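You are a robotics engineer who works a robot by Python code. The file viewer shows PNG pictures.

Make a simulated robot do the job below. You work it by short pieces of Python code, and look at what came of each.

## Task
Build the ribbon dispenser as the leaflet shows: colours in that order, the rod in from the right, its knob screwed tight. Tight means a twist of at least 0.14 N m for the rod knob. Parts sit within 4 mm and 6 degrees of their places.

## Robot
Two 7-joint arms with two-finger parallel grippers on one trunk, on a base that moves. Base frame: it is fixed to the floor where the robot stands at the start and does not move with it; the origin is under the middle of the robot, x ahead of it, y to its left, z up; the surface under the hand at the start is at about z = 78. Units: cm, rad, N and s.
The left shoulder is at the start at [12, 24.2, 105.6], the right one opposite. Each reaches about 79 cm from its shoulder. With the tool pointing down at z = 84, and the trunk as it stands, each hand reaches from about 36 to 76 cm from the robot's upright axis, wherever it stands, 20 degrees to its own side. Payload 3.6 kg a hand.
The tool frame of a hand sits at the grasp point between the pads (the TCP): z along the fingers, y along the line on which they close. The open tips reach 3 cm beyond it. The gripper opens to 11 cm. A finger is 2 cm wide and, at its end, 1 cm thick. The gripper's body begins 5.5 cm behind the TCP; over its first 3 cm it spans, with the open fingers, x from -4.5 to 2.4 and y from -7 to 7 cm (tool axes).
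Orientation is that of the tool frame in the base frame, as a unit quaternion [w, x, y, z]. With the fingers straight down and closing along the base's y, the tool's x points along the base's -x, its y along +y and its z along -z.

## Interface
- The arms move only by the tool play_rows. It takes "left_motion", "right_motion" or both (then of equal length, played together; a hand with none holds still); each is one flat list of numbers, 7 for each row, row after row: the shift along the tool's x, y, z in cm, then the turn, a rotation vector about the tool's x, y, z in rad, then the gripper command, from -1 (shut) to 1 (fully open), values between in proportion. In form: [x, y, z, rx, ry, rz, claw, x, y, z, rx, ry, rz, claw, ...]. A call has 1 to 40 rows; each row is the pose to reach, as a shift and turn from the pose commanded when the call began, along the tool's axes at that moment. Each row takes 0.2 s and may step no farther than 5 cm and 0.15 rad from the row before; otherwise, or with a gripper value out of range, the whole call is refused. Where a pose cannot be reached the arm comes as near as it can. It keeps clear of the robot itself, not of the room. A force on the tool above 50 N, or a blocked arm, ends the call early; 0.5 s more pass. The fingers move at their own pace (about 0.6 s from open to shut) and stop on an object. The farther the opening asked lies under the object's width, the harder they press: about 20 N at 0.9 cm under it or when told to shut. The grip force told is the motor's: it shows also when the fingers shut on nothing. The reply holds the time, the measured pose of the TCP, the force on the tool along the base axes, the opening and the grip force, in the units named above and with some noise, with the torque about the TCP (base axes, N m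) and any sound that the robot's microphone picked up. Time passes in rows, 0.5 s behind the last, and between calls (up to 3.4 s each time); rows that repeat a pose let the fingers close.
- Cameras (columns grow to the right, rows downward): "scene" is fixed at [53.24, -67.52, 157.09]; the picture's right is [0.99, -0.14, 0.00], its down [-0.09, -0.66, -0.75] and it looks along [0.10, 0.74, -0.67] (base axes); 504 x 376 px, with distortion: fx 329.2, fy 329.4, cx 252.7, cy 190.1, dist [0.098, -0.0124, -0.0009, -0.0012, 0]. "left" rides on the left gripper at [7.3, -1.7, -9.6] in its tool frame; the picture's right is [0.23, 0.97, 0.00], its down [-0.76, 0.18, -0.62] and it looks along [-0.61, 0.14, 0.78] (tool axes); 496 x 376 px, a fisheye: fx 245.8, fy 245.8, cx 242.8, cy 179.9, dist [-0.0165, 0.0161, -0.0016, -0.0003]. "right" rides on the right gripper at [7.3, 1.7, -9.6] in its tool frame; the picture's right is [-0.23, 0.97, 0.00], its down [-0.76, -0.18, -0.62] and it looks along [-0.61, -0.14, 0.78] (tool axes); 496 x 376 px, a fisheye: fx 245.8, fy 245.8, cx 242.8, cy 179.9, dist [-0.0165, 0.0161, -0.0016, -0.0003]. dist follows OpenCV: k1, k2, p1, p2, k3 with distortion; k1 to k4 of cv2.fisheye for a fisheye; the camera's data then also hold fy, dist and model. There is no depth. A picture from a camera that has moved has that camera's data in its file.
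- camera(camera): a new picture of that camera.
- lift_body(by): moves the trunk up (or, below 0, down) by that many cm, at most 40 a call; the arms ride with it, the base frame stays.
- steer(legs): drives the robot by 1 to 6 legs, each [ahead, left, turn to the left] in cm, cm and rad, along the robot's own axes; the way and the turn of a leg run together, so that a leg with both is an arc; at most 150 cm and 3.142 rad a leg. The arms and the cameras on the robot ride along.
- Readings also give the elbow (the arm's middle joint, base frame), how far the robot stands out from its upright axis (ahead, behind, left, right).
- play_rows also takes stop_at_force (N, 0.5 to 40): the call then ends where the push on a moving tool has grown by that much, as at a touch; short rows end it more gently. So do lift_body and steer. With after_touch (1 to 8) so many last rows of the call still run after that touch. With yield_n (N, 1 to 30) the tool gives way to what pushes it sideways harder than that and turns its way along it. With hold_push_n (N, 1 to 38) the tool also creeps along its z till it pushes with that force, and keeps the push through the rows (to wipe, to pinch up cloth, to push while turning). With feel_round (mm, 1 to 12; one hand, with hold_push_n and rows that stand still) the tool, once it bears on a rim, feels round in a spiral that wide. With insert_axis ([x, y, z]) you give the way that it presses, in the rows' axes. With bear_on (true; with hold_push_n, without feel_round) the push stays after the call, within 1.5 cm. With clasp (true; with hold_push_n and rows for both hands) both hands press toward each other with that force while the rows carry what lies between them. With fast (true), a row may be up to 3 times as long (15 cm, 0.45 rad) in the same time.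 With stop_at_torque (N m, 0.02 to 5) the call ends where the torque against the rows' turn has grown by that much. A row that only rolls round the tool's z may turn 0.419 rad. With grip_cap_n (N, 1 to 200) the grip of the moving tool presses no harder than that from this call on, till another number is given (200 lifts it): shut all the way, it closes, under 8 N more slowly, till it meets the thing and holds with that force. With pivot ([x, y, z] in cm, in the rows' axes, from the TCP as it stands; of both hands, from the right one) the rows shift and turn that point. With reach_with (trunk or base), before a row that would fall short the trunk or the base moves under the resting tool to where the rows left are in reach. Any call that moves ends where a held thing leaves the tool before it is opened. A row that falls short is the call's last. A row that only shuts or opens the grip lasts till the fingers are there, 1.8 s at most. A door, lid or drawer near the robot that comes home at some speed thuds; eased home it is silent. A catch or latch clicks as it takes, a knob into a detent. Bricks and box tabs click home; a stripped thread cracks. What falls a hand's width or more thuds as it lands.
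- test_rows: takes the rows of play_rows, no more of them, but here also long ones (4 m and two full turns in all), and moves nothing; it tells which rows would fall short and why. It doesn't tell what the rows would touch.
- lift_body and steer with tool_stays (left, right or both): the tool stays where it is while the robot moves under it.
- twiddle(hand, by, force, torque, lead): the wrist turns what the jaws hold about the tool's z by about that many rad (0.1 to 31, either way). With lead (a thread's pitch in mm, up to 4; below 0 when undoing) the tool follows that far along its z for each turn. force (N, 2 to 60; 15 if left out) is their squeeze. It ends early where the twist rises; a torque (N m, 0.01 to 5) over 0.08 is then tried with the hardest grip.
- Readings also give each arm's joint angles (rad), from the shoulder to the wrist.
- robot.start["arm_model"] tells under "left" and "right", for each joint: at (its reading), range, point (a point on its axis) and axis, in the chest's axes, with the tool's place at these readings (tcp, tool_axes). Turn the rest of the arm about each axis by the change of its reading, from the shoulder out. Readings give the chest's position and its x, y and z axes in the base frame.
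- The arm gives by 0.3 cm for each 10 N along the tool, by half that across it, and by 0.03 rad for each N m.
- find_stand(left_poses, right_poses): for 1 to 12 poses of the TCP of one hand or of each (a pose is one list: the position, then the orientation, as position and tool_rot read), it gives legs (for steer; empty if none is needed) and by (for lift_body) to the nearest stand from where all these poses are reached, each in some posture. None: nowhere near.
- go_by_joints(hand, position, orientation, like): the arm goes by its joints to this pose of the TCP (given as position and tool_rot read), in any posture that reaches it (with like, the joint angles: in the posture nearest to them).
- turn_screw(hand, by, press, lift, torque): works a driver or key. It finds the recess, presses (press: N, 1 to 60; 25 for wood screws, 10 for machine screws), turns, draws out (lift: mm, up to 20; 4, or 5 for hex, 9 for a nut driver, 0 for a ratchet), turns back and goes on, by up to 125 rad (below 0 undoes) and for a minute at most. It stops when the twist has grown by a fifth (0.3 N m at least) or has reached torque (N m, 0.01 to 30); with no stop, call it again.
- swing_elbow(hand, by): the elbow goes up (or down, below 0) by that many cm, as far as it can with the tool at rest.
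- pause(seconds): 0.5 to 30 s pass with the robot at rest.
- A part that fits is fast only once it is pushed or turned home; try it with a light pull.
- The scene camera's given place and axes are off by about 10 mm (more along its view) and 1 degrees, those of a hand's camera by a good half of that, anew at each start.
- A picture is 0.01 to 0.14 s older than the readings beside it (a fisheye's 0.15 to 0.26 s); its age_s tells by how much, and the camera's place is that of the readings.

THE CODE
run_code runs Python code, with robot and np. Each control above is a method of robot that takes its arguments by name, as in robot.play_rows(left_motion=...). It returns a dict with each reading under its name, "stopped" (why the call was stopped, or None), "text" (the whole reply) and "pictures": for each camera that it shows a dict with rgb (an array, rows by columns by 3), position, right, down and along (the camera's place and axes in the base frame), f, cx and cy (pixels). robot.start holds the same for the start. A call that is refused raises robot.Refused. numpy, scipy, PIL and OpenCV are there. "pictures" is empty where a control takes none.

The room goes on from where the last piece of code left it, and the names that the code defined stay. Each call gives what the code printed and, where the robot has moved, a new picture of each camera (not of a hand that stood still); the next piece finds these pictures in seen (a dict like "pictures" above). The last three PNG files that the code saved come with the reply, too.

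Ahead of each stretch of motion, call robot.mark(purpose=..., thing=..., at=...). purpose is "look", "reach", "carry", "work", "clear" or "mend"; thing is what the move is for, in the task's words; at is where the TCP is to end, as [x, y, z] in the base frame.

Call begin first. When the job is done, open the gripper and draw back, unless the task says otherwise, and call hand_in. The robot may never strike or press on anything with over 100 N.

Request:
begin()

```text
The code runs in /workdir/runs/start0.
time_s: 0.0
left_position: [33.34, 47.5, 103.64]
left_tool_rot: [0.0, -0.002, 1.0, -0.001]
left_ft_force: [0.7, 0.5, 0.3]
left_torque: [0.01, 0.01, 0.01]
left_opening: 10.98
left_gripper_force: 0.0
left_joint angles: [0.702, 2.457, -0.475, 2.065, 2.798, -1.569, 0.45]
left_elbow: [5.24, 45.14, 127.85]
right_position: [56.48, -35.56, 106.8]
right_tool_rot: [0.0, 0.0, 1.0, 0.001]
right_ft_force: [0.0, -0.6, -0.3]
right_torque: [-0.02, -0.01, 0.02]
right_opening: 11.0
right_gripper_force: 0.0
right_joint angles: [2.384, 0.88, -1.731, 1.372, -2.197, 2.4, 2.742]
right_elbow: [31.35, -46.3, 116.21]
trunk travel left (down, up): [-17.5, 58.8]
robot x, y, heading: [0.03, -0.03, 0.001]
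stands out: [61.9, 27.0, 54.4, 53.1]
chest position: [10.21, 0.09, 106.1]
chest axes: [[0.9595, 0.0, -0.2818], [0.0, 1.0, 0.0], [0.2818, 0.0, 0.9595]]
at 0 s; pictures: scene, right, left
```

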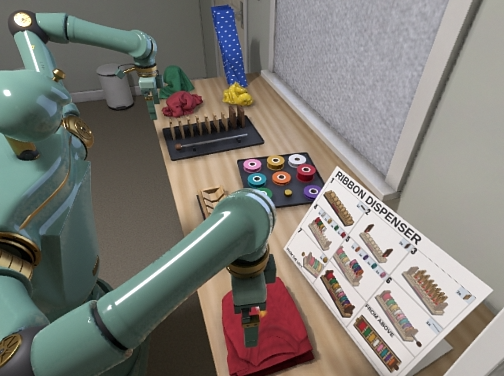

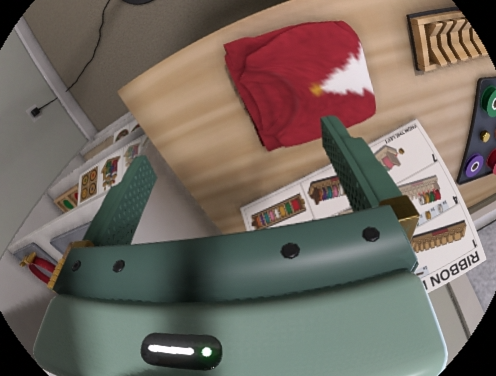

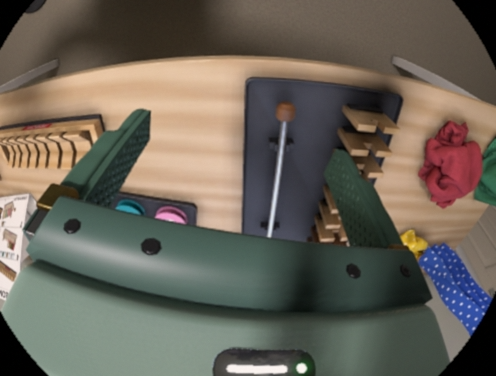

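```python
from PIL import Image
import cv2, json
S=robot.start
print(S.keys())
for k,p in S['pictures'].items():
    print(k,{a:(b if a!='rgb' else b.shape) for a,b in p.items()})
print(S['arm_model'])
def big(p,name,box=None,s=3):
    im=Image.fromarray(p['rgb'] if isinstance(p,dict) else p)
    if box: im=im.crop(box)
    im=im.resize((int(im.width*s),int(im.height*s)),Image.LANCZOS); im.save(name)
big(S['pictures']['scene'],'a.png',(275,160,504,376),5)
big(S['pictures']['scene'],'b.png',(140,80,340,250),6)
big(S['pictures']['right'],'c.png',(230,0,496,300),4)
```

```text
dict_keys(['stopped', 'text', 'time_s', 'left_position', 'left_tool_rot', 'left_ft_force', 'left_torque', 'left_opening', 'left_gripper_force', 'left_joint angles', 'left_elbow', 'right_position', 'right_tool_rot', 'right_ft_force', 'right_torque', 'right_opening', 'right_gripper_force', 'right_joint angles', 'right_elbow', 'trunk travel left (down, up)', 'robot x, y, heading', 'stands out', 'chest position', 'chest axes', 'pictures', 'arm_model'])
scene {'position': array([ 53.24, -67.52, 157.09]), 'right': array([ 0.9908, -0.1356,  0.    ]), 'down': array([-0.0904, -0.6606, -0.7453]), 'along': array([ 0.1011,  0.7384, -0.6668]), 'f': 329.2, 'cx': 252.7, 'cy': 190.1, 'fy': 329.4, 'dist': array([ 0.098 , -0.0124, -0.0009, -0.0012,  0.    ]), 'model': 'radial', 'age_s': 0.022, 'rgb': (376, 504, 3)}
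right {'position': array([ 49.39, -33.77, 116.3 ]), 'right': array([2.278e-01, 9.737e-01, 1.000e-04]), 'down': array([ 0.7611, -0.1781,  0.6237]), 'along': array([ 0.6074, -0.142 , -0.7817]), 'f': 245.8, 'cx': 242.8, 'cy': 179.9, 'fy': 245.8, 'dist': array([-0.0165,  0.0161, -0.0016, -0.0003]), 'model': 'fisheye', 'age_s': 0.192, 'rgb': (376, 496, 3)}
left {'position': array([ 26.17,  45.81, 113.32]), 'right': array([-2.289e-01,  9.734e-01,  2.000e-04]), 'down': array([0.7613, 0.1789, 0.6233]), 'along': array([ 0.6067,  0.1429, -0.782 ]), 'f': 245.8, 'cx': 242.8, 'cy': 179.9, 'fy': 245.8, 'dist': array([-0.0165,  0.0161, -0.0016, -0.0003]), 'model': 'fisheye', 'age_s': 0.201, 'rgb': (376, 496, 3)}
{'left': {'at': [0.70197, 2.4576, -0.4749, 2.06438, 2.79741, -1.56923, 0.45117], 'range': [[-1.15192, 2.96706], [-0.40143, 2.56563], [-2.56563, 2.56563], [0.03491, 2.51327], [-2.86234, 2.86234], [-2.86234, 2.86234], [-3.00197, 3.00197]], 'point': [[1.93, 17.36, 0.01], [1.93, 24.17, 0.01], [-2.75, 30.08, 5.55], [-11.17, 44.92, 19.5], [-2.05, 47.15, 21.8], [17.53, 47.4, 22.42], [19.08, 47.4, 17.14]], 'axis': [[0.0, -1.0, 0.0], [0.7632, 0.0, 0.6462], [0.5008, -0.6319, -0.5915], [0.0141, 0.6892, -0.7244], [-0.9994, -0.0127, -0.0316], [-0.5024, -0.7799, 0.3734], [-0.2817, -0.0004, 0.9595]], 'slides': [False, False, False, False, False, False, False], 'tcp': [22.88, 47.4, 4.19], 'tool_axes': [[-0.9595, -0.001, -0.2817], [-0.001, 1.0, 0.0001], [0.2817, 0.0004, -0.9595]]}, 'right': {'at': [2.3836, 0.87912, -1.73154, 1.372, -2.19737, 2.40035, 2.74174], 'range': [[-1.15192, 2.96706], [-0.40143, 2.56563], [-2.56563, 2.56563], [0.03491, 2.51327], [-2.86234, 2.86234], [-2.86234, 2.86234], [-3.00197, 3.00197]], 'point': [[1.93, -17.37, 0.01], [1.93, -24.17, 0.01], [6.04, -31.38, 4.35], [17.47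, -46.37, 15.76], [24.92, -44.65, 21.67], [38.88, -35.54, 31.96], [40.43, -35.54, 26.68]], 'axis': [[0.0, -1.0, 0.0], [0.7266, 0.0, -0.6871], [0.4382, -0.7702, 0.4634], [-0.6325, 0.1021, 0.7678], [0.7126, 0.4651, 0.5252], [0.4647, 0.7976, -0.3846], [0.2819, 0.0003, -0.9595]], 'slides': [False, False, False, False, False, False, False], 'tcp': [44.23, -35.53, 13.73], 'tool_axes': [[-0.9595, 0.0005, -0.2819], [0.0004, 1.0, 0.0004], [0.2819, 0.0003, -0.9595]]}}
at 0 s; pictures: a.png, b.png, c.png
```

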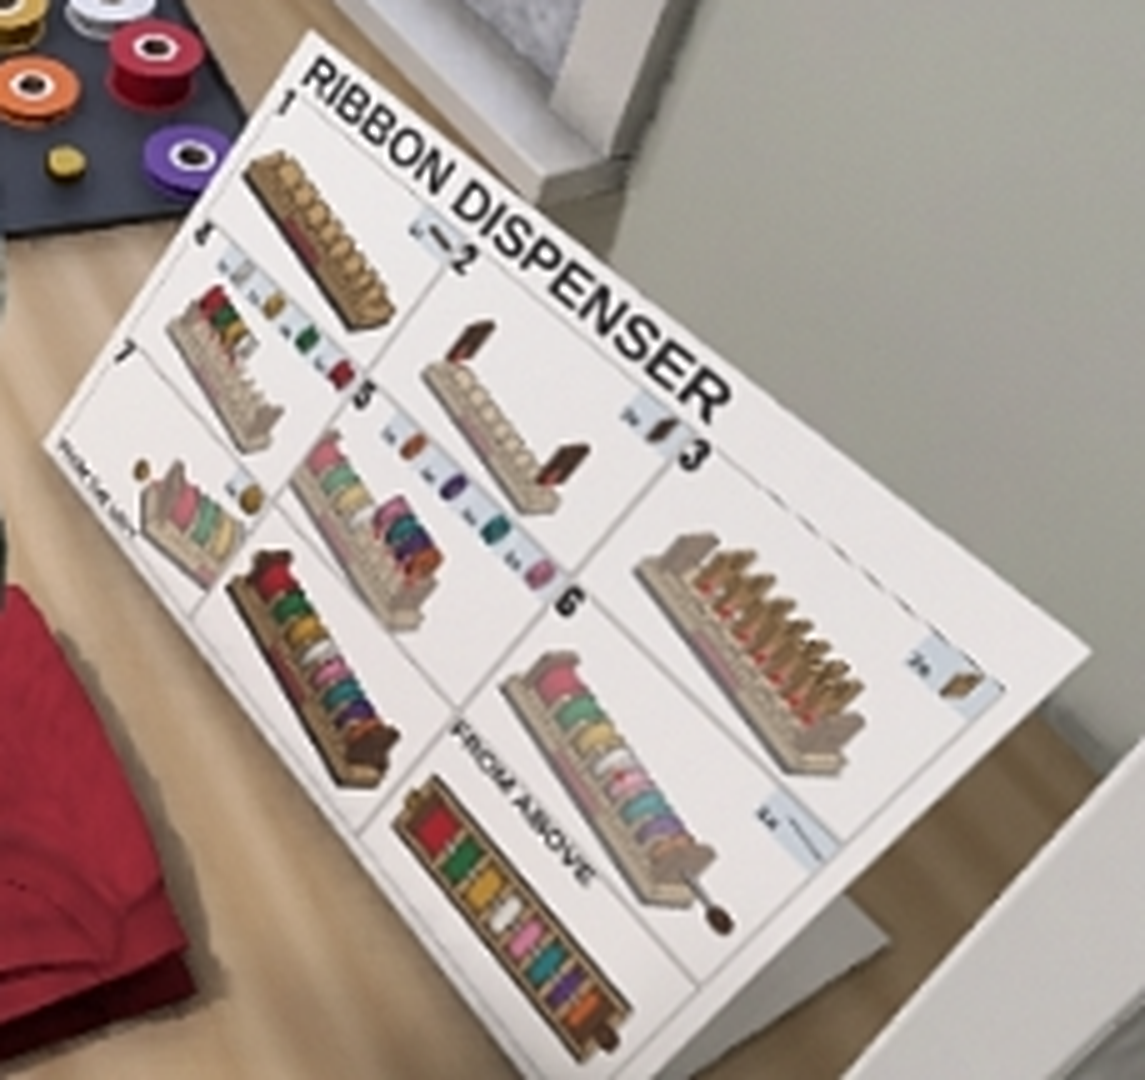

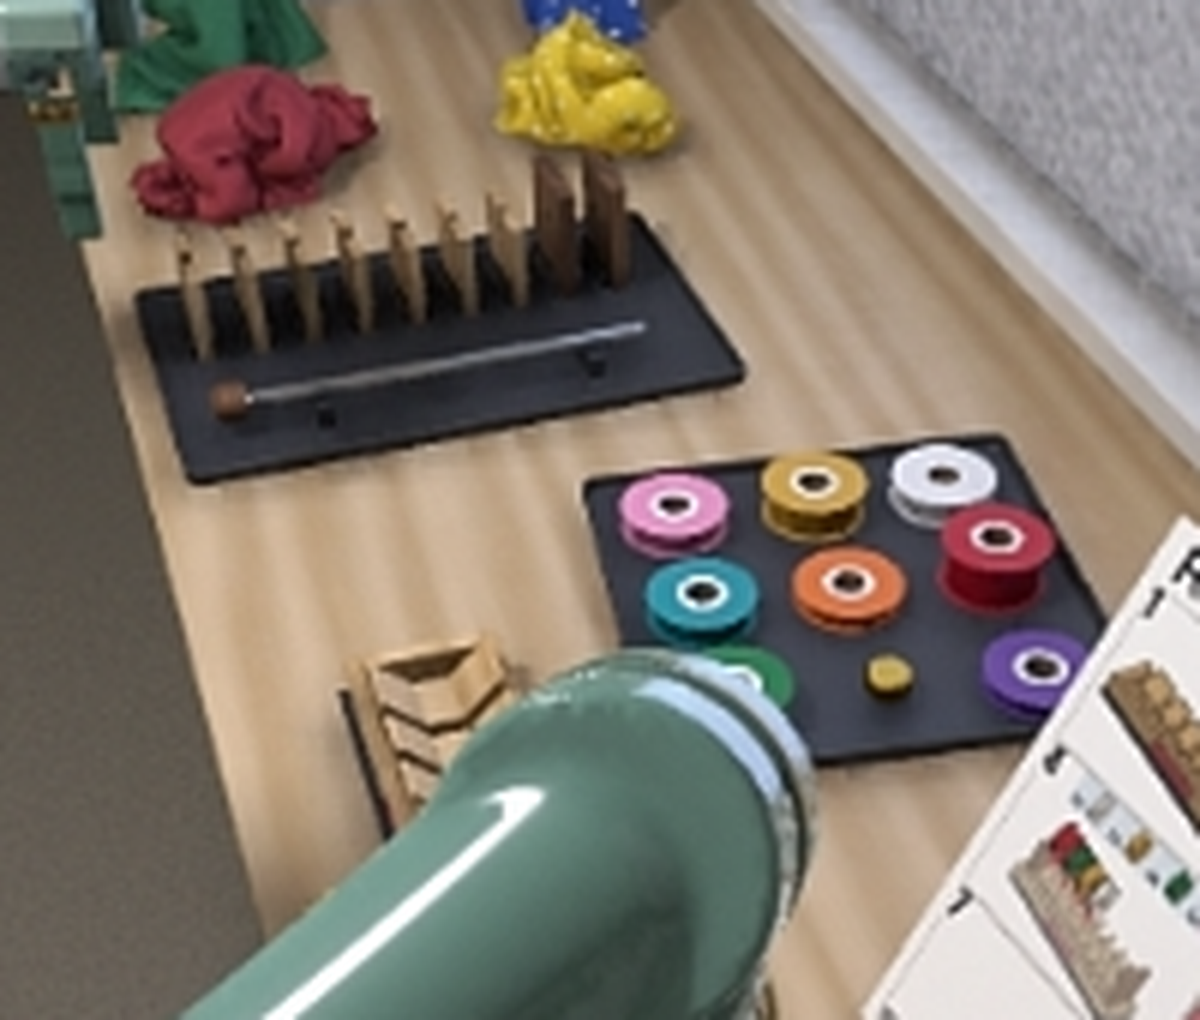

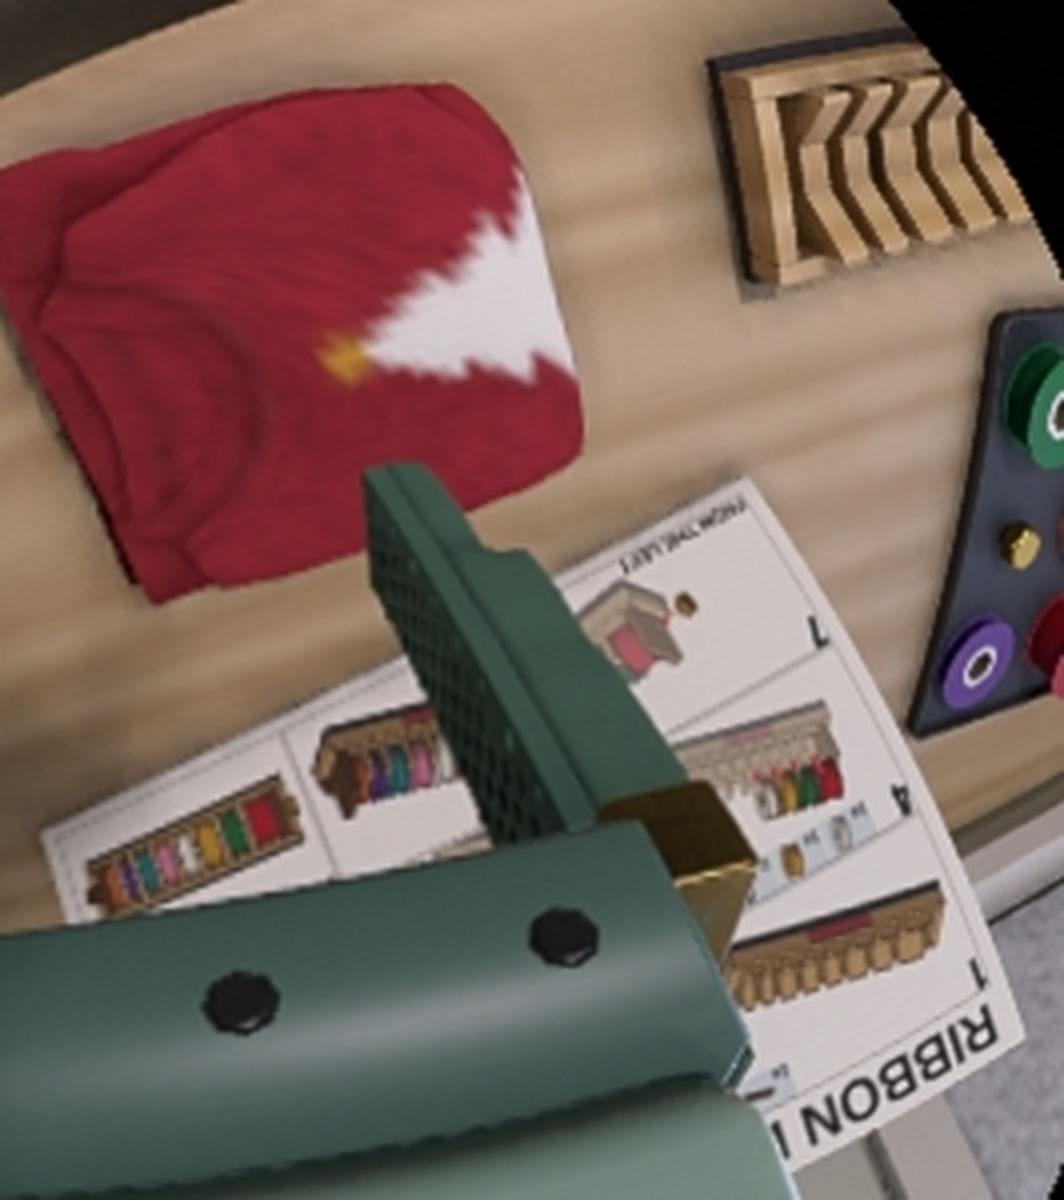

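```python
from scipy.spatial.transform import Rotation as Rot
import time
def snap(cam,n=1):
    ps=[robot.camera(camera=cam)['pictures'][cam] for _ in range(n)]
    p=dict(ps[-1]); 
    if n>1:
        p['rgb']=np.clip(np.mean([q['rgb'].astype(float) for q in ps],0)+.5,0,255).astype(np.uint8)
        for k in ['position','right','down','along']: p[k]=np.mean([q[k] for q in ps],0)
    return p
def Kof(p): return np.array([[p['f'],0,p['cx']],[0,p['fy'],p['cy']],[0,0,1.]])
def Rof(p): return np.array([p['right'],p['down'],p['along']],float)
def proj(p,X):
    X=np.atleast_2d(np.array(X,float)); c=(X-p['position'])@Rof(p).T
    if p['model']=='fisheye':
        r=np.hypot(c[:,0],c[:,1]); th=np.arctan2(r,c[:,2]); k=p['dist']
        td=th*(1+k[0]*th**2+k[1]*th**4+k[2]*th**6+k[3]*th**8); s=td/np.maximum(r,1e-9)
        return np.c_[p['f']*c[:,0]*s+p['cx'],p['fy']*c[:,1]*s+p['cy']]
    x=c[:,0]/c[:,2];y=c[:,1]/c[:,2];k=p['dist'];r2=x*x+y*y
    d=1+k[0]*r2+k[1]*r2*r2+k[4]*r2**3
    return np.c_[p['f']*(x*d+2*k[2]*x*y+k[3]*(r2+2*x*x))+p['cx'],p['fy']*(y*d+k[2]*(r2+2*y*y)+2*k[3]*x*y)+p['cy']]
def ray(p,uv):
    uv=np.atleast_2d(np.array(uv,float))
    if p['model']=='fisheye':
        x=(uv[:,0]-p['cx'])/p['f'];y=(uv[:,1]-p['cy'])/p['fy'];td=np.hypot(x,y);th=td.copy();k=p['dist']
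        for _ in range(12): th=td/(1+k[0]*th**2+k[1]*th**4+k[2]*th**6+k[3]*th**8)
        s=np.sin(th)/np.maximum(td,1e-9); c=np.c_[x*s,y*s,np.cos(th)]
    else:
        n=cv2.undistortPoints(uv[:,None,:],Kof(p),p['dist'])[:,0]; c=np.c_[n,np.ones(len(n))]; c/=np.linalg.norm(c,axis=1)[:,None]
    return c@Rof(p)
def onz(p,uv,z):
    d=ray(p,uv); t=(z-p['position'][2])/d[:,2]; return p['position']+d*t[:,None]
def tri(obs):
    A=np.zeros((3,3));b=np.zeros(3)
    for p,uv in obs:
        d=ray(p,uv)[0];M=np.eye(3)-np.outer(d,d);A+=M;b+=M@p['position']
    X=np.linalg.solve(A,b); return X,[np.round(proj(p,X)[0]-uv,1) for p,uv in obs]
np.set_printoptions(precision=2,suppress=True,linewidth=150)
sc0=snap('scene',8); r0=snap('right',6); l0=snap('left',6)
src=np.float32([[275+311/5,160+30/5],[275+1092/5,160+652/5],[275+560/5,160+1115/5],[275+43/5,160+442/5]])
M=cv2.getPerspectiveTransform(src,np.float32([[0,0],[1400,0],[1400,1000],[0,1000]]))
Image.fromarray(cv2.warpPerspective(sc0['rgb'],M,(1450,1050),flags=cv2.INTER_LANCZOS4)).save('a.png')
big(l0,'b.png',(0,40,496,260),3)
big(sc0,'c.png',None,3)
print(onz(sc0,[[201,190],[172,160],[264,143],[246,115],[163,130],[238,160],[307,153]],78))
print(onz(r0,[[407,15],[417,72]],78), onz(l0,[[100,115],[246,78],[402,95]],78))
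```

```text
[[46.83 22.63 78.  ]
 [35.85 42.2  78.  ]
 [74.12 49.32 78.  ]
 [69.38 74.01 78.  ]
 [31.03 65.3  78.  ]
 [61.85 38.77 78.  ]
 [90.41 39.65 78.  ]]
[[51.53 -6.55 78.  ]
 [62.01 -4.35 78.  ]] [[45.28 25.03 78.  ]
 [35.11 48.4  78.  ]
 [29.47 74.33 78.  ]]
at 0 s; pictures: a.png, b.png, c.png
```

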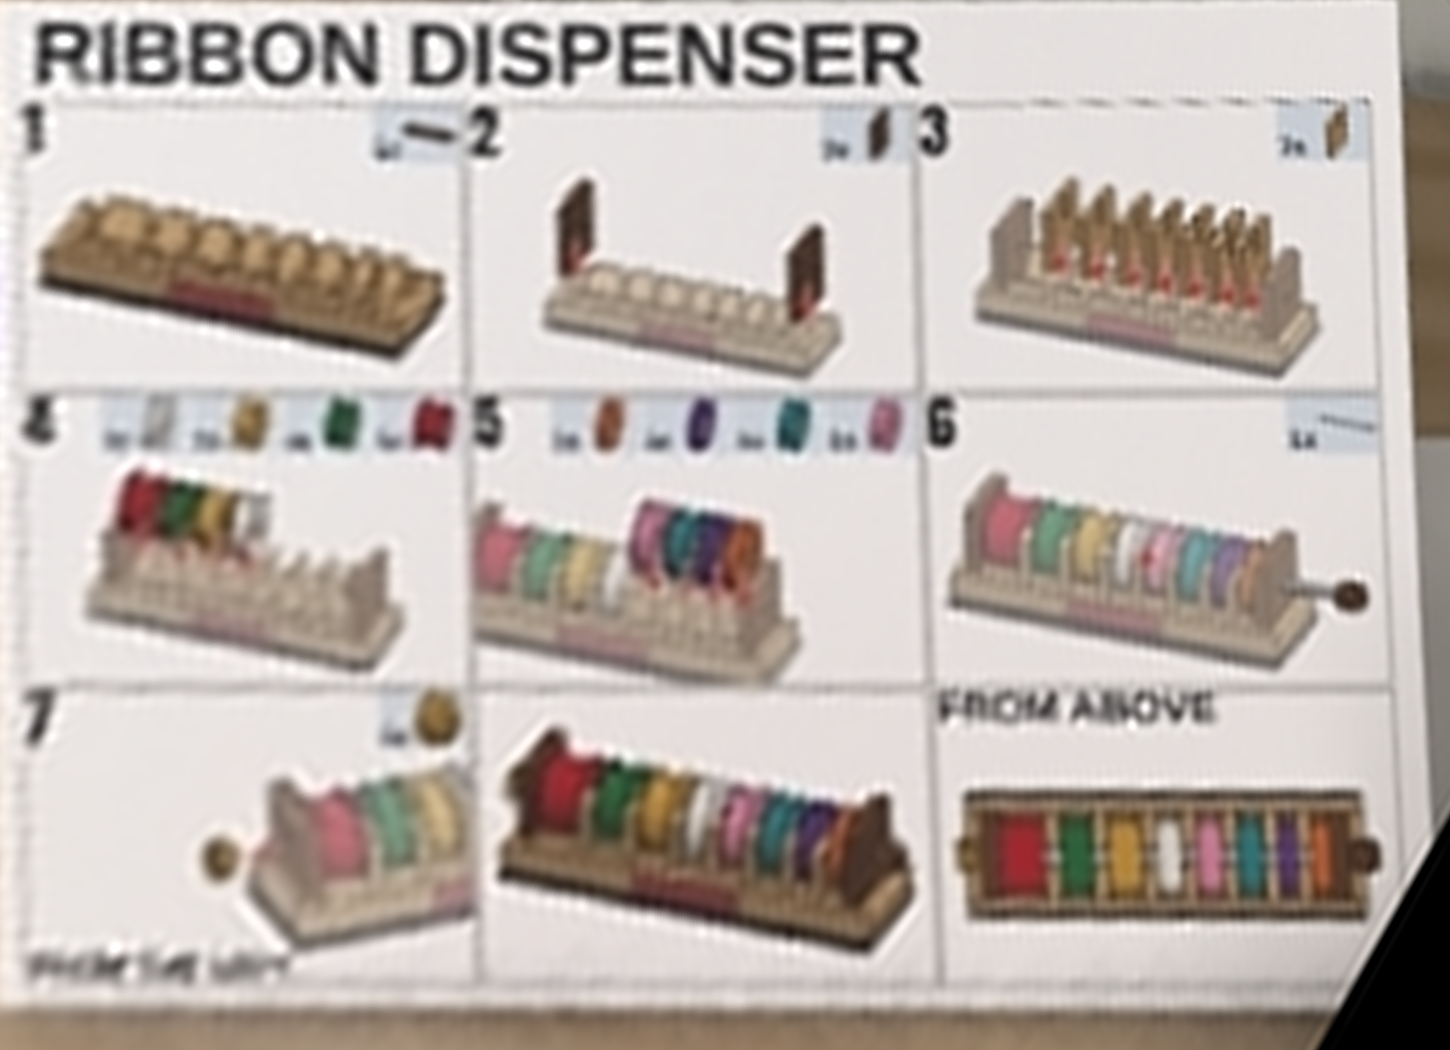

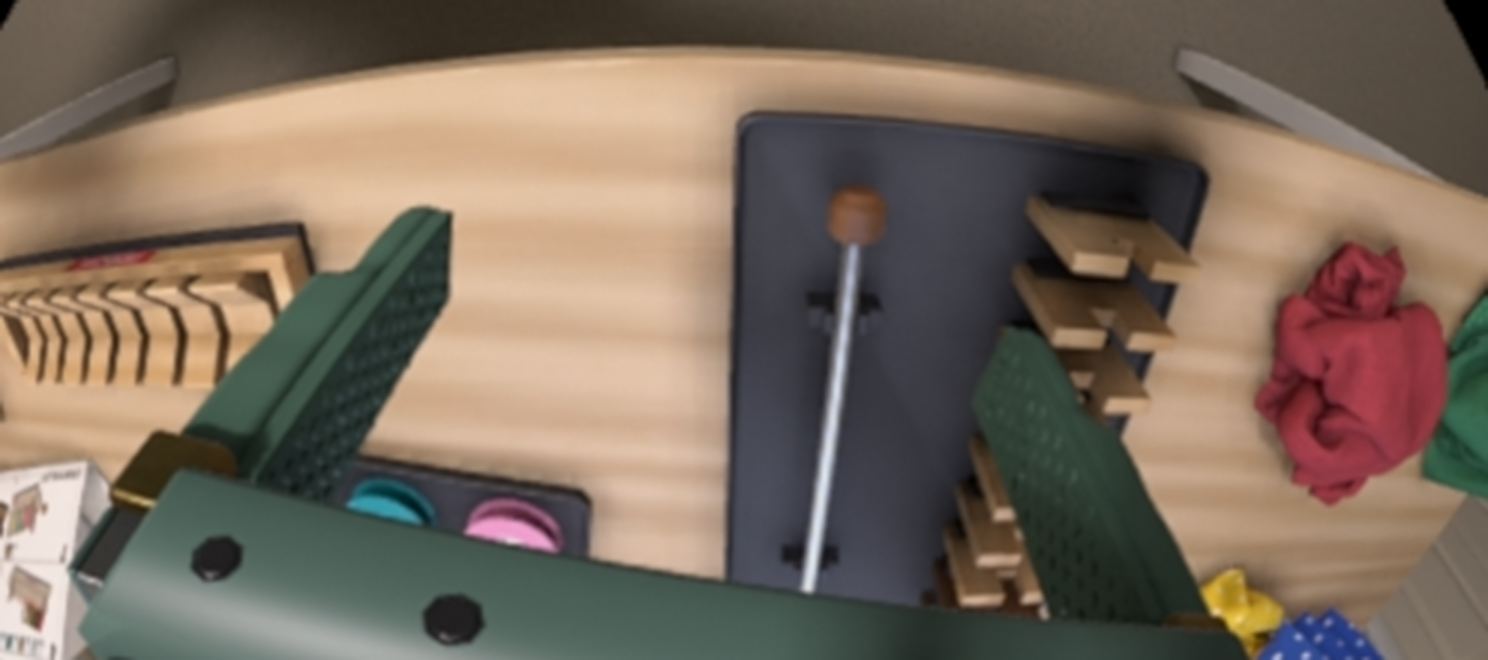

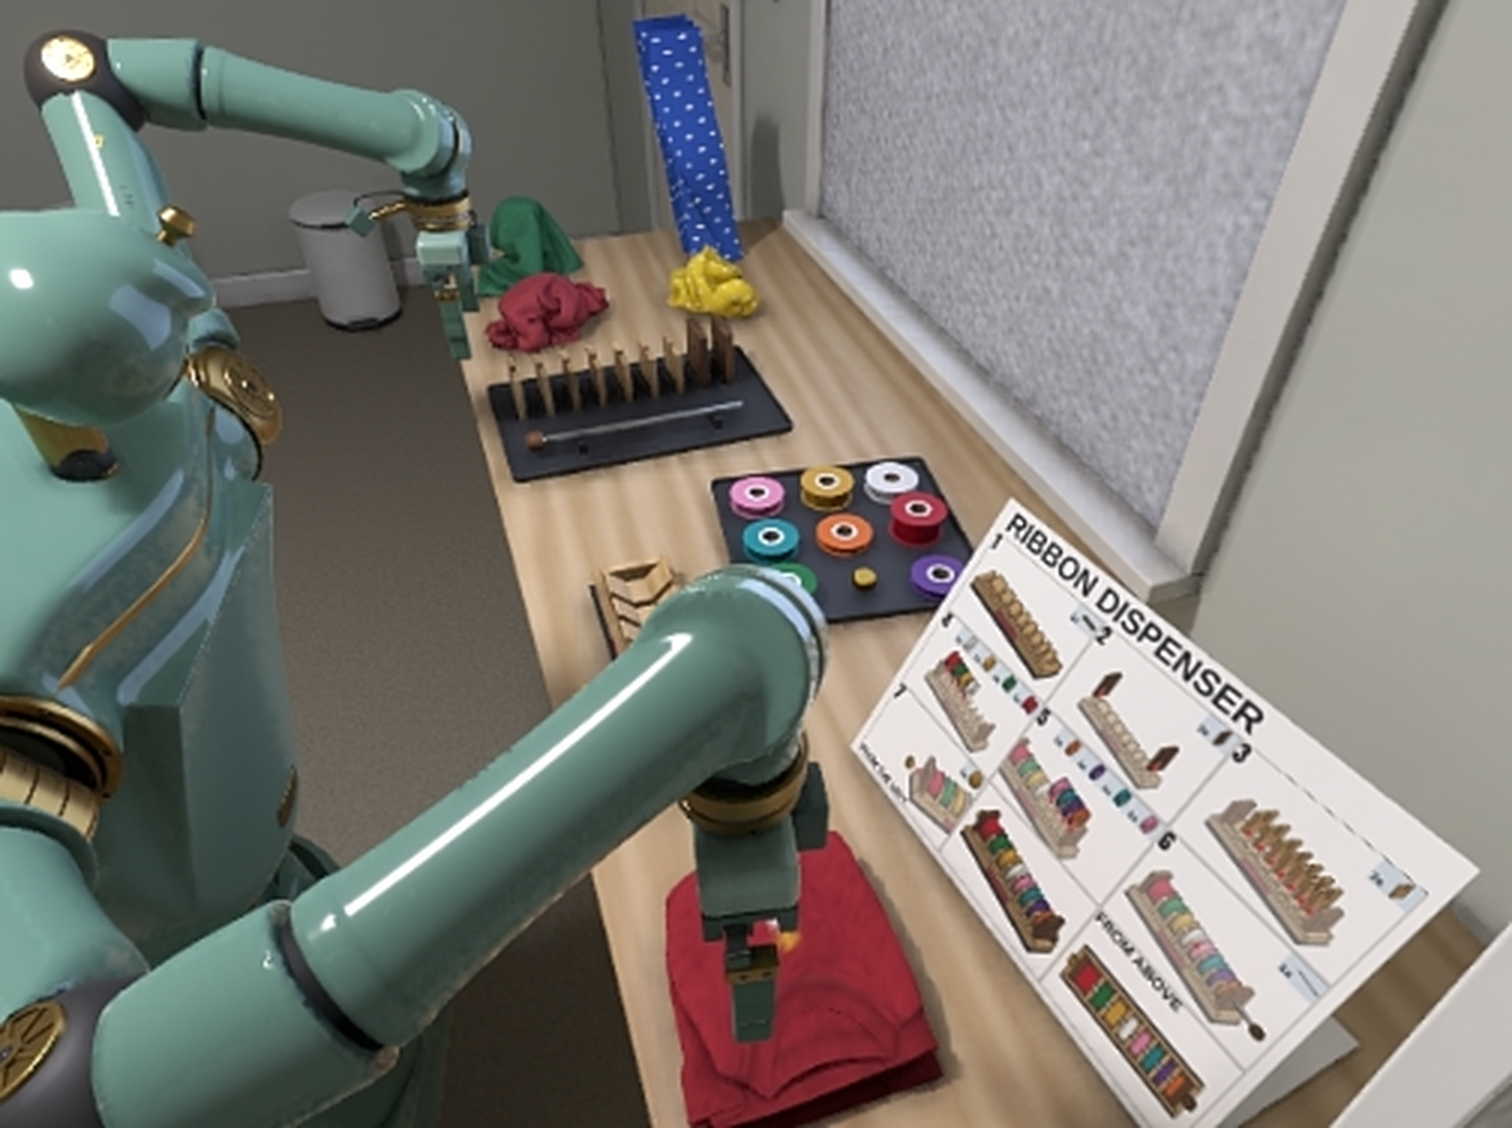

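```python
def ortho(p,O,a,b,ra,rb,s=20,name=None,grid=5):
    # image: columns = -b (right), rows = -a (up is +a)
    O=np.array(O,float);a=np.array(a,float);b=np.array(b,float)
    A=np.arange(ra[1],ra[0],-1/s);B=np.arange(rb[1],rb[0],-1/s)
    P=O+A[:,None,None]*a+B[None,:,None]*b
    uv=proj(p,P.reshape(-1,3)).reshape(len(A),len(B),2).astype(np.float32)
    im=cv2.remap(p['rgb'],uv[...,0],uv[...,1],cv2.INTER_CUBIC)
    if grid:
        for x in np.arange(np.ceil(ra[0]/grid)*grid,ra[1],grid):
            r=int(round((ra[1]-x)*s)); cv2.line(im,(0,r),(12,r),(0,255,255),1); cv2.putText(im,'%g'%x,(14,r+4),0,.45,(0,255,255),1)
            for y in np.arange(np.ceil(rb[0]/grid)*grid,rb[1],grid):
                c=int(round((rb[1]-y)*s)); cv2.drawMarker(im,(c,r),(0,255,255),cv2.MARKER_CROSS,5)
        for y in np.arange(np.ceil(rb[0]/grid)*grid,rb[1],grid):
            c=int(round((rb[1]-y)*s)); cv2.line(im,(c,0),(c,12),(0,255,255),1); cv2.putText(im,'%g'%y,(c-10,26),0,.45,(0,255,255),1)
    if name: Image.fromarray(im).save(name)
    return im
EX,EY,EZ=np.eye(3)
ortho(sc0,[0,0,78],EX,EY,(25,105),(-45,85),11,'a.png');
ortho(l0,[0,0,78],EX,EY,(25,105),(-45,85),11,'b.png');
ortho(r0,[0,0,78],EX,EY,(25,105),(-45,85),11,'c.png');
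```

```text
at 0 s; pictures: a.png, b.png, c.png
```

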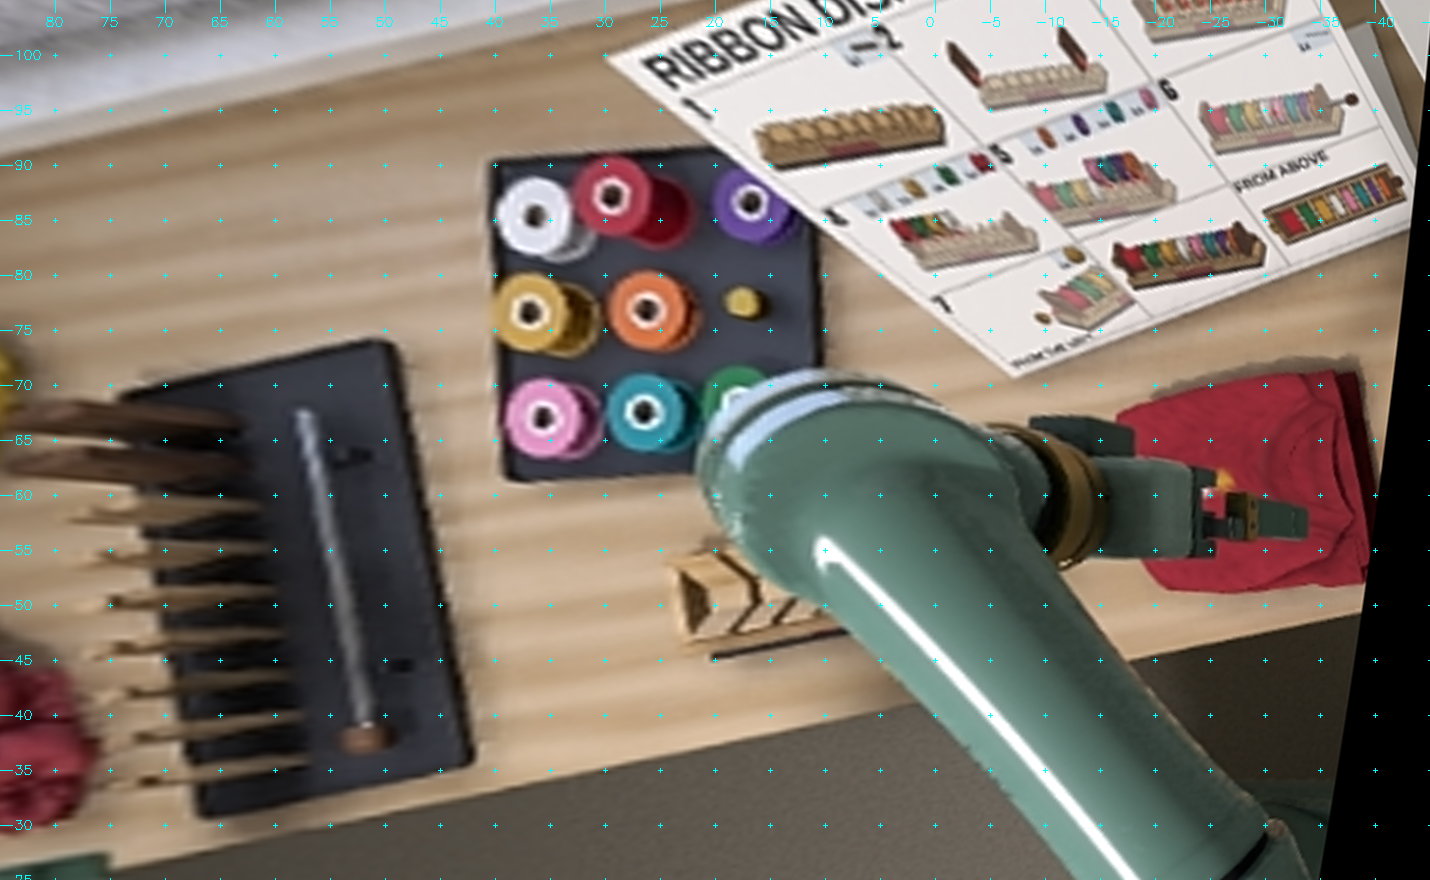

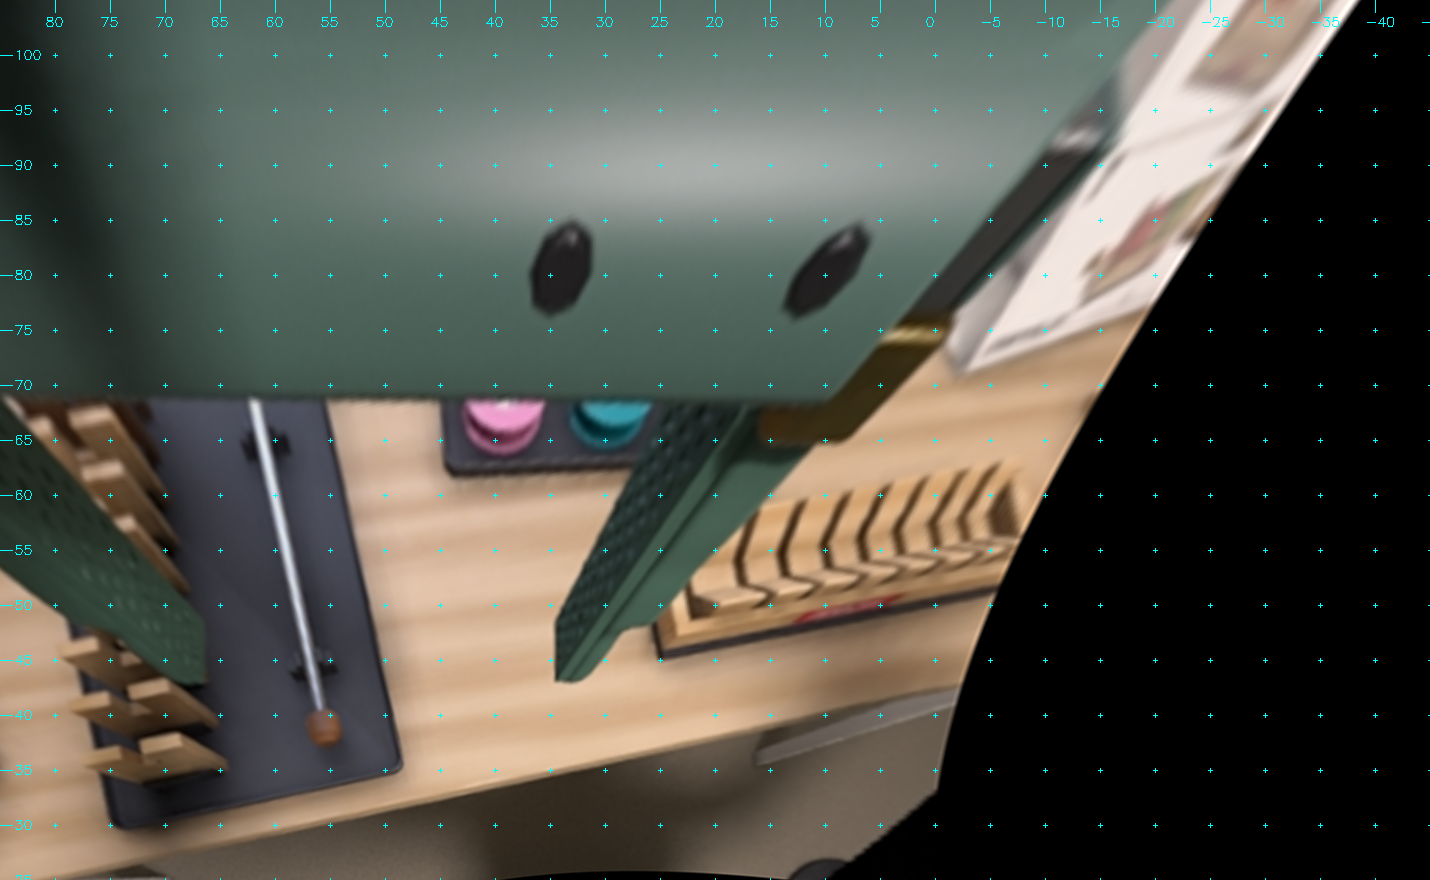

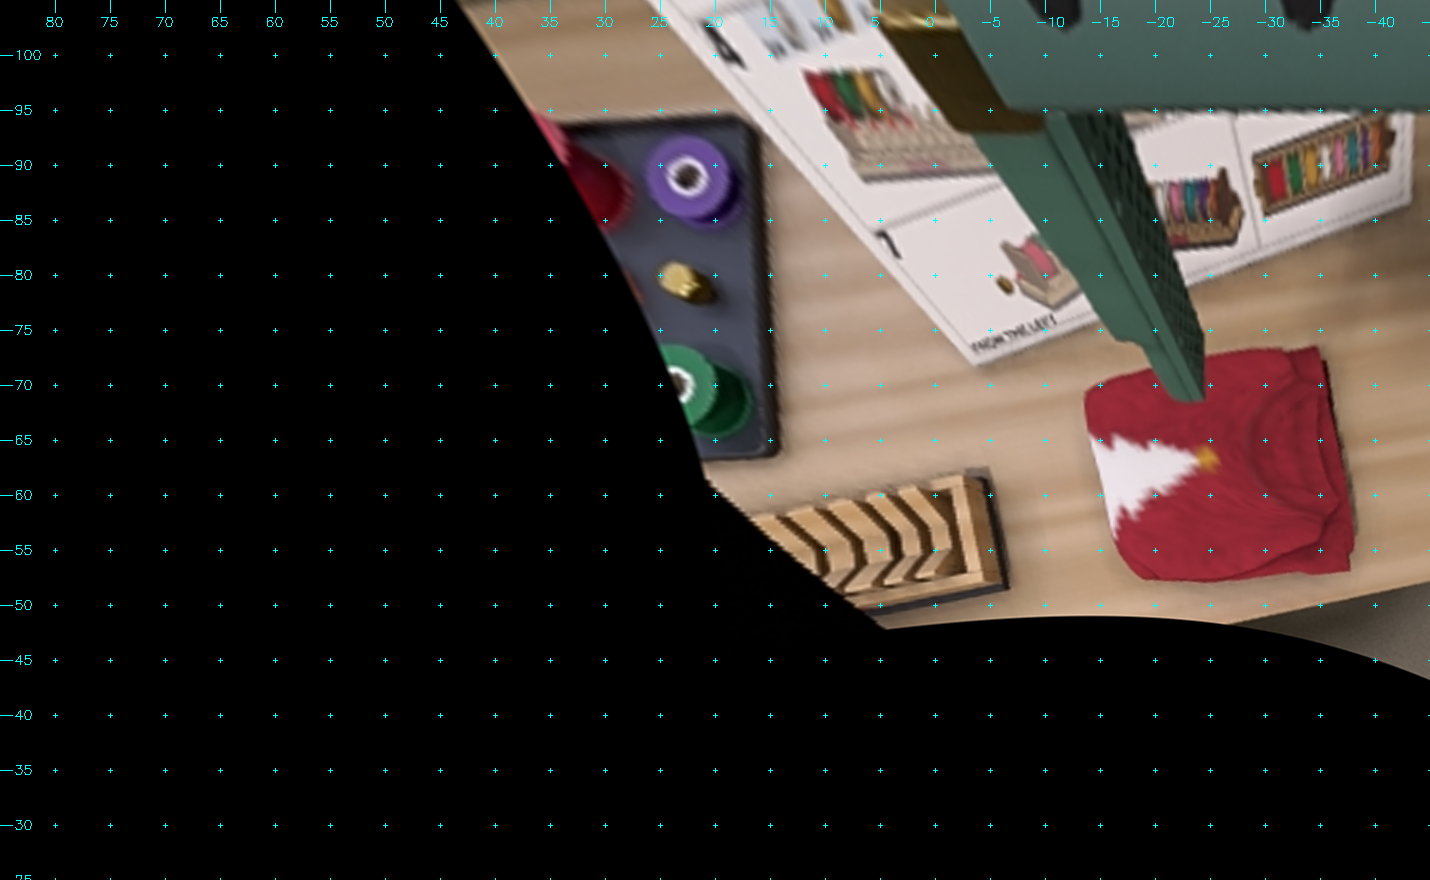

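```python
from scipy.optimize import least_squares
AM=S['arm_model']
def q2R(q): return Rot.from_quat([q[1],q[2],q[3],q[0]]).as_matrix()
def R2q(R):
    q=Rot.from_matrix(R).as_quat(); return [float(q[3]),float(q[0]),float(q[1]),float(q[2])]
def rv(v): return Rot.from_rotvec(np.array(v,float)).as_matrix()
def rod_(a,t):
    a=np.array(a,float);a=a/np.linalg.norm(a);K=np.array([[0,-a[2],a[1]],[a[2],0,-a[0]],[-a[1],a[0],0]]);return np.eye(3)+np.sin(t)*K+(1-np.cos(t))*K@K
def fk(h,q,chest,full=False):
    m=AM[h];R=np.array(chest[1]).T.copy();t=np.array(chest[0],float);pts=[];ax=[]
    for i in range(7):
        p=np.array(m['point'][i]);pts.append(R@p+t);ax.append(R@np.array(m['axis'][i]))
        Ri=rod_(m['axis'][i],q[i]-m['at'][i]); t=t+R@(p-Ri@p);R=R@Ri
    P=R@np.array(m['tcp'])+t;T=R@np.array(m['tool_axes']).T
    return (P,T,np.array(pts),np.array(ax)) if full else (P,T)
ch0=(S['chest position'],S['chest axes'])
for h in ['left','right']:
    print(fk(h,S[h+'_joint angles'],ch0,True)[:3],S[h+'_position'])
rs=[robot.camera(camera='left') for _ in range(8)]
print(rs[0].keys()); print(rs[0]['text'])
print(np.array([r['pictures']['left']['position'] for r in rs]))
# table edge and body front
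e=onz(l0,[[60,76],[240,56],[440,90]],77.4);print(e,np.degrees(np.arctan2(e[0,0]-e[2,0],e[2,1]-e[0,1])))
for uv in [(90,163),(99,262),(97,280),(115,292)]:
    d=ray(sc0,uv)[0];t=(0-sc0['position'][1])/d[1];print(uv,sc0['position']+t*d)
print(onz(l0,[[58,62],[393,60]],0))
```

```text
(array([ 33.34,  47.46, 103.65]), array([[-1.,  0., -0.],
       [ 0.,  1., -0.],
       [ 0., -0., -1.]]), array([[ 12.06,  17.45, 105.57],
       [ 12.06,  24.26, 105.57],
       [  9.14,  30.17, 112.2 ],
       [  4.99,  45.02, 127.95],
       [ 14.39,  47.25, 127.58],
       [ 33.35,  47.48, 122.65],
       [ 33.35,  47.48, 117.14]])) [33.34, 47.5, 103.64]
(array([ 56.51, -35.46, 106.84]), array([[-1.,  0.,  0.],
       [ 0.,  1.,  0.],
       [-0.,  0., -1.]]), array([[ 12.06, -17.28, 105.57],
       [ 12.06, -24.08, 105.57],
       [ 17.22, -31.3 , 108.57],
       [ 31.39, -46.3 , 116.3 ],
       [ 40.2 , -44.59, 119.88],
       [ 56.5 , -35.49, 125.84],
       [ 56.5 , -35.49, 120.33]])) [56.48, -35.56, 106.8]
dict_keys(['stopped', 'text', 'taken', 'pictures'])
taken
[[ 26.17  45.81 113.32]
 [ 26.17  45.81 113.32]
 [ 26.17  45.81 113.32]
 [ 26.17  45.81 113.32]
 [ 26.17  45.81 113.32]
 [ 26.17  45.81 113.32]
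 [ 26.17  45.81 113.32]
 [ 26.17  45.81 113.32]]
[[38.82 16.15 77.4 ]
 [32.16 46.82 77.4 ]
 [25.06 82.94 77.4 ]] 11.645855296750439
(90, 163) [ 24.11   0.   109.25]
(99, 262) [15.42  0.   72.52]
(97, 280) [12.33  0.   63.66]
(115, 292) [15.7   0.   55.73]
[[ 57.94 -48.69   0.  ]
 [ 21.61 122.48   0.  ]]
at 0 s; pictures: none, as the robot has not moved
```

```python
big(sc0,'a.png',(205,215,305,360),8)
big(sc0,'b.png',(105,20,185,130),10)
# side view of the right gripper in its tool frame
P=np.array(S['right_position']);R=q2R(S['right_tool_rot'])
for pt in [(0,-5.5,3),(0,5.5,3),(0,-7,-5.5),(2.4,-7,-5.5),(-2.4,-7,-5.5),(-4.5,0,-5.5),(-4.5,0,-8.5),(7.3,1.7,-9.6),(0,0,-19)]:
    print(pt,(proj(sc0,P+R@np.array(pt))[0]-[205,215])*8)
P=np.array(S['left_position']);R=q2R(S['left_tool_rot'])
for pt in [(0,-5.5,3),(0,5.5,3),(0,-7,-5.5),(2.4,-7,-5.5),(-2.4,-7,-5.5),(-4.5,0,-5.5),(-4.5,0,-8.5),(7.3,-1.7,-9.6),(0,0,-19)]:
    print(pt,(proj(sc0,P+R@np.array(pt))[0]-[105,20])*10)
```

```text
(0, -5.5, 3) [362.85 859.26]
(0, 5.5, 3) [303.51 412.11]
(0, -7, -5.5) [371.77 710.74]
(2.4, -7, -5.5) [240.77 727.95]
(-2.4, -7, -5.5) [501.3  694.13]
(-4.5, 0, -5.5) [544.14 365.54]
(-4.5, 0, -8.5) [550.26 273.59]
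(7.3, 1.7, -9.6) [-59.43 235.8 ]
(0, 0, -19) [315.77 -84.98]
(0, -5.5, 3) [485.17 882.74]
(0, 5.5, 3) [506.91 739.9 ]
(0, -7, -5.5) [425.65 664.39]
(2.4, -7, -5.5) [348.85 667.49]
(-2.4, -7, -5.5) [501.81 661.21]
(-4.5, 0, -5.5) [579.02 569.53]
(-4.5, 0, -8.5) [561.35 480.9 ]
(7.3, -1.7, -9.6) [176.37 479.53]
(0, 0, -19) [343.07 142.68]
at 0 s; pictures: a.png, b.png
```

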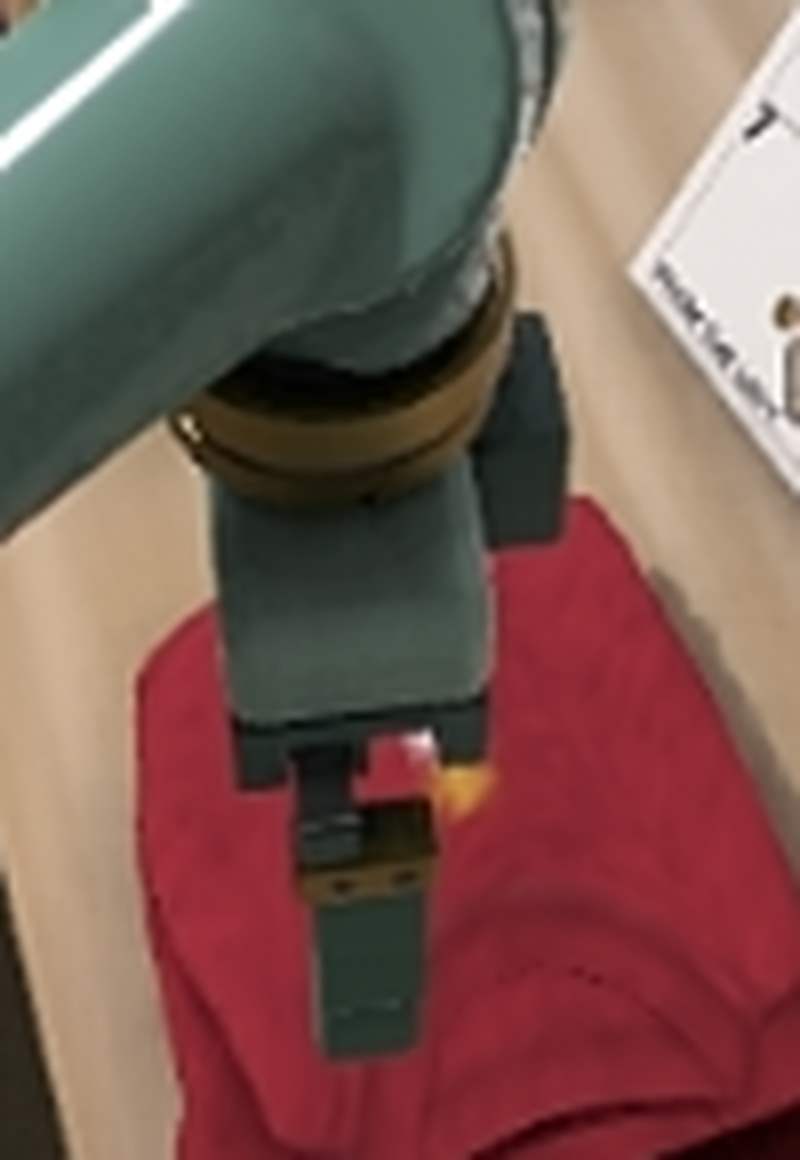

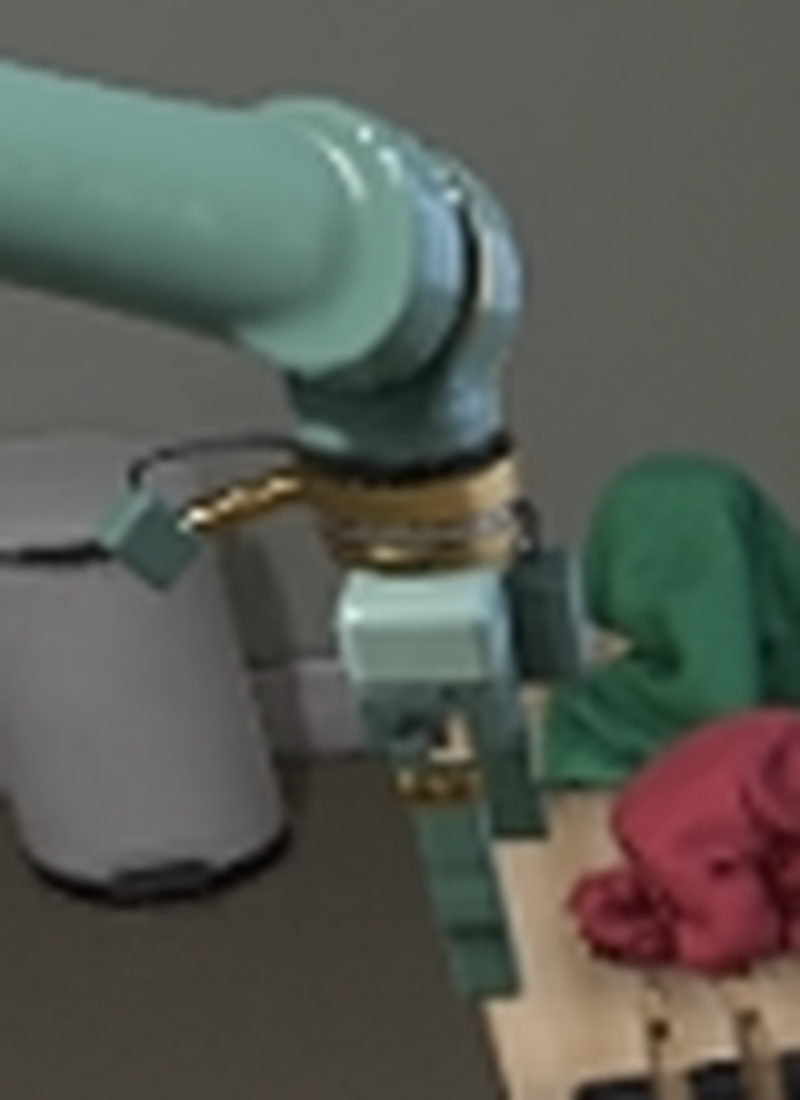

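```python
TH=np.radians(11.4)
U=np.array([np.cos(TH),np.sin(TH),0]);V=np.array([-np.sin(TH),np.cos(TH),0])
def T(u,v,z): return u*U+v*V+z*EZ
def toT(P): P=np.array(P,float); return np.stack([P@U,P@V,P[...,2]],-1)
def Rz(a): return rv([0,0,a])
R0=np.array([[-1.,0,0],[0,1,0],[0,0,-1]])
def down(yaw,tilt=0):
    # yaw about z (0: camera toward -x), tilt>0: fingers swing away from the camera side (camera goes low)
    return Rz(yaw)@R0@rv([0,-tilt,0])
ST=dict(S)
def rows_for(P0,Rc,poses):
    out=[]
    for P,R,g in poses:
        out+=list(Rc.T@(np.array(P)-P0))+list(Rot.from_matrix(Rc.T@R).as_rotvec())+[g]
    return [float(x) for x in out]
def pose(h): return np.array(ST[h+'_position'],float),q2R(ST[h+'_tool_rot'])
def vtest(h,stand,poses,show=True):
    # stand: (u,v,heading relative to table)
    x,y,hd=ST['robot x, y, heading'];B=T(stand[0],stand[1],0);A=Rz(hd-(TH+stand[2]))
    ps=[(A@(P-B)+[x,y,0],A@R,1) for P,R in poses]
    r=robot.test_rows(**{h+'_motion':rows_for(*pose(h),ps)})
    if show: print(stand,r['text'])
    return r
print(down(0,0.5)[:,2])
Rp=down(TH+np.pi/2);Rq=down(TH)
route=[(T(70,62,100),Rp),(T(80.4,62.3,88),Rp),(T(80.4,62.3,98),Rp),(T(62,25,100),down(TH+.7)),(T(54.4,-13.5,98),Rq),(T(54.4,-13.5,87),Rq),(T(54.4,-13.5,98),Rq),(T(55,25,100),down(TH+.7)),(T(47.7,62,97),Rp),(T(47.7,62,86),Rp),(T(47.7,62,97),Rp),(T(54.4,13,97),Rq),(T(54.4,13,86),Rq)]
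for st in [(15,14,0),(12,18,-.2),(10,22,-.43),(13,20,-.3)]:
    r=vtest('left',st,route)
print(r.keys())
```

```text
[ 0.48  0.   -0.88]
(15, 14, 0) left hand would fall short: row 4, 5, 6, 7, 8, 12, 13 (row 4: joint 2 at its end (1 is at the shoulder); short by 1.2 cm and 0.017 rad; another posture of the arm reaches the last pose; with reach_with the robot looks for a place from which the rows are in reach)
(12, 18, -0.2) left hand would fall short: row 5, 6, 7, 8, 12, 13 (row 5: joint 2 at its end (1 is at the shoulder); short by 34.7 cm and 0.611 rad; another posture of the arm reaches the last pose; with reach_with the robot looks for a place from which the rows are in reach)
(10, 22, -0.43) left hand would fall short: row 5, 6, 7, 8, 9, 12, 13 (row 5: joint 2 at its end (1 is at the shoulder); short by 26.9 cm and 0.489 rad; another posture of the arm reaches the last pose; with reach_with the robot looks for a place from which the rows are in reach)
(13, 20, -0.3) left hand would fall short: row 5, 6, 7, 8, 9, 10, 12, 13 (row 5: joint 2 at its end (1 is at the shoulder); short by 31.5 cm and 0.559 rad; another posture of the arm reaches the last pose; with reach_with the robot looks for a place from which the rows are in reach)
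dict_keys(['stopped', 'text', 'left hand would fall short', 'pictures'])
at 0 s; pictures: scene
```

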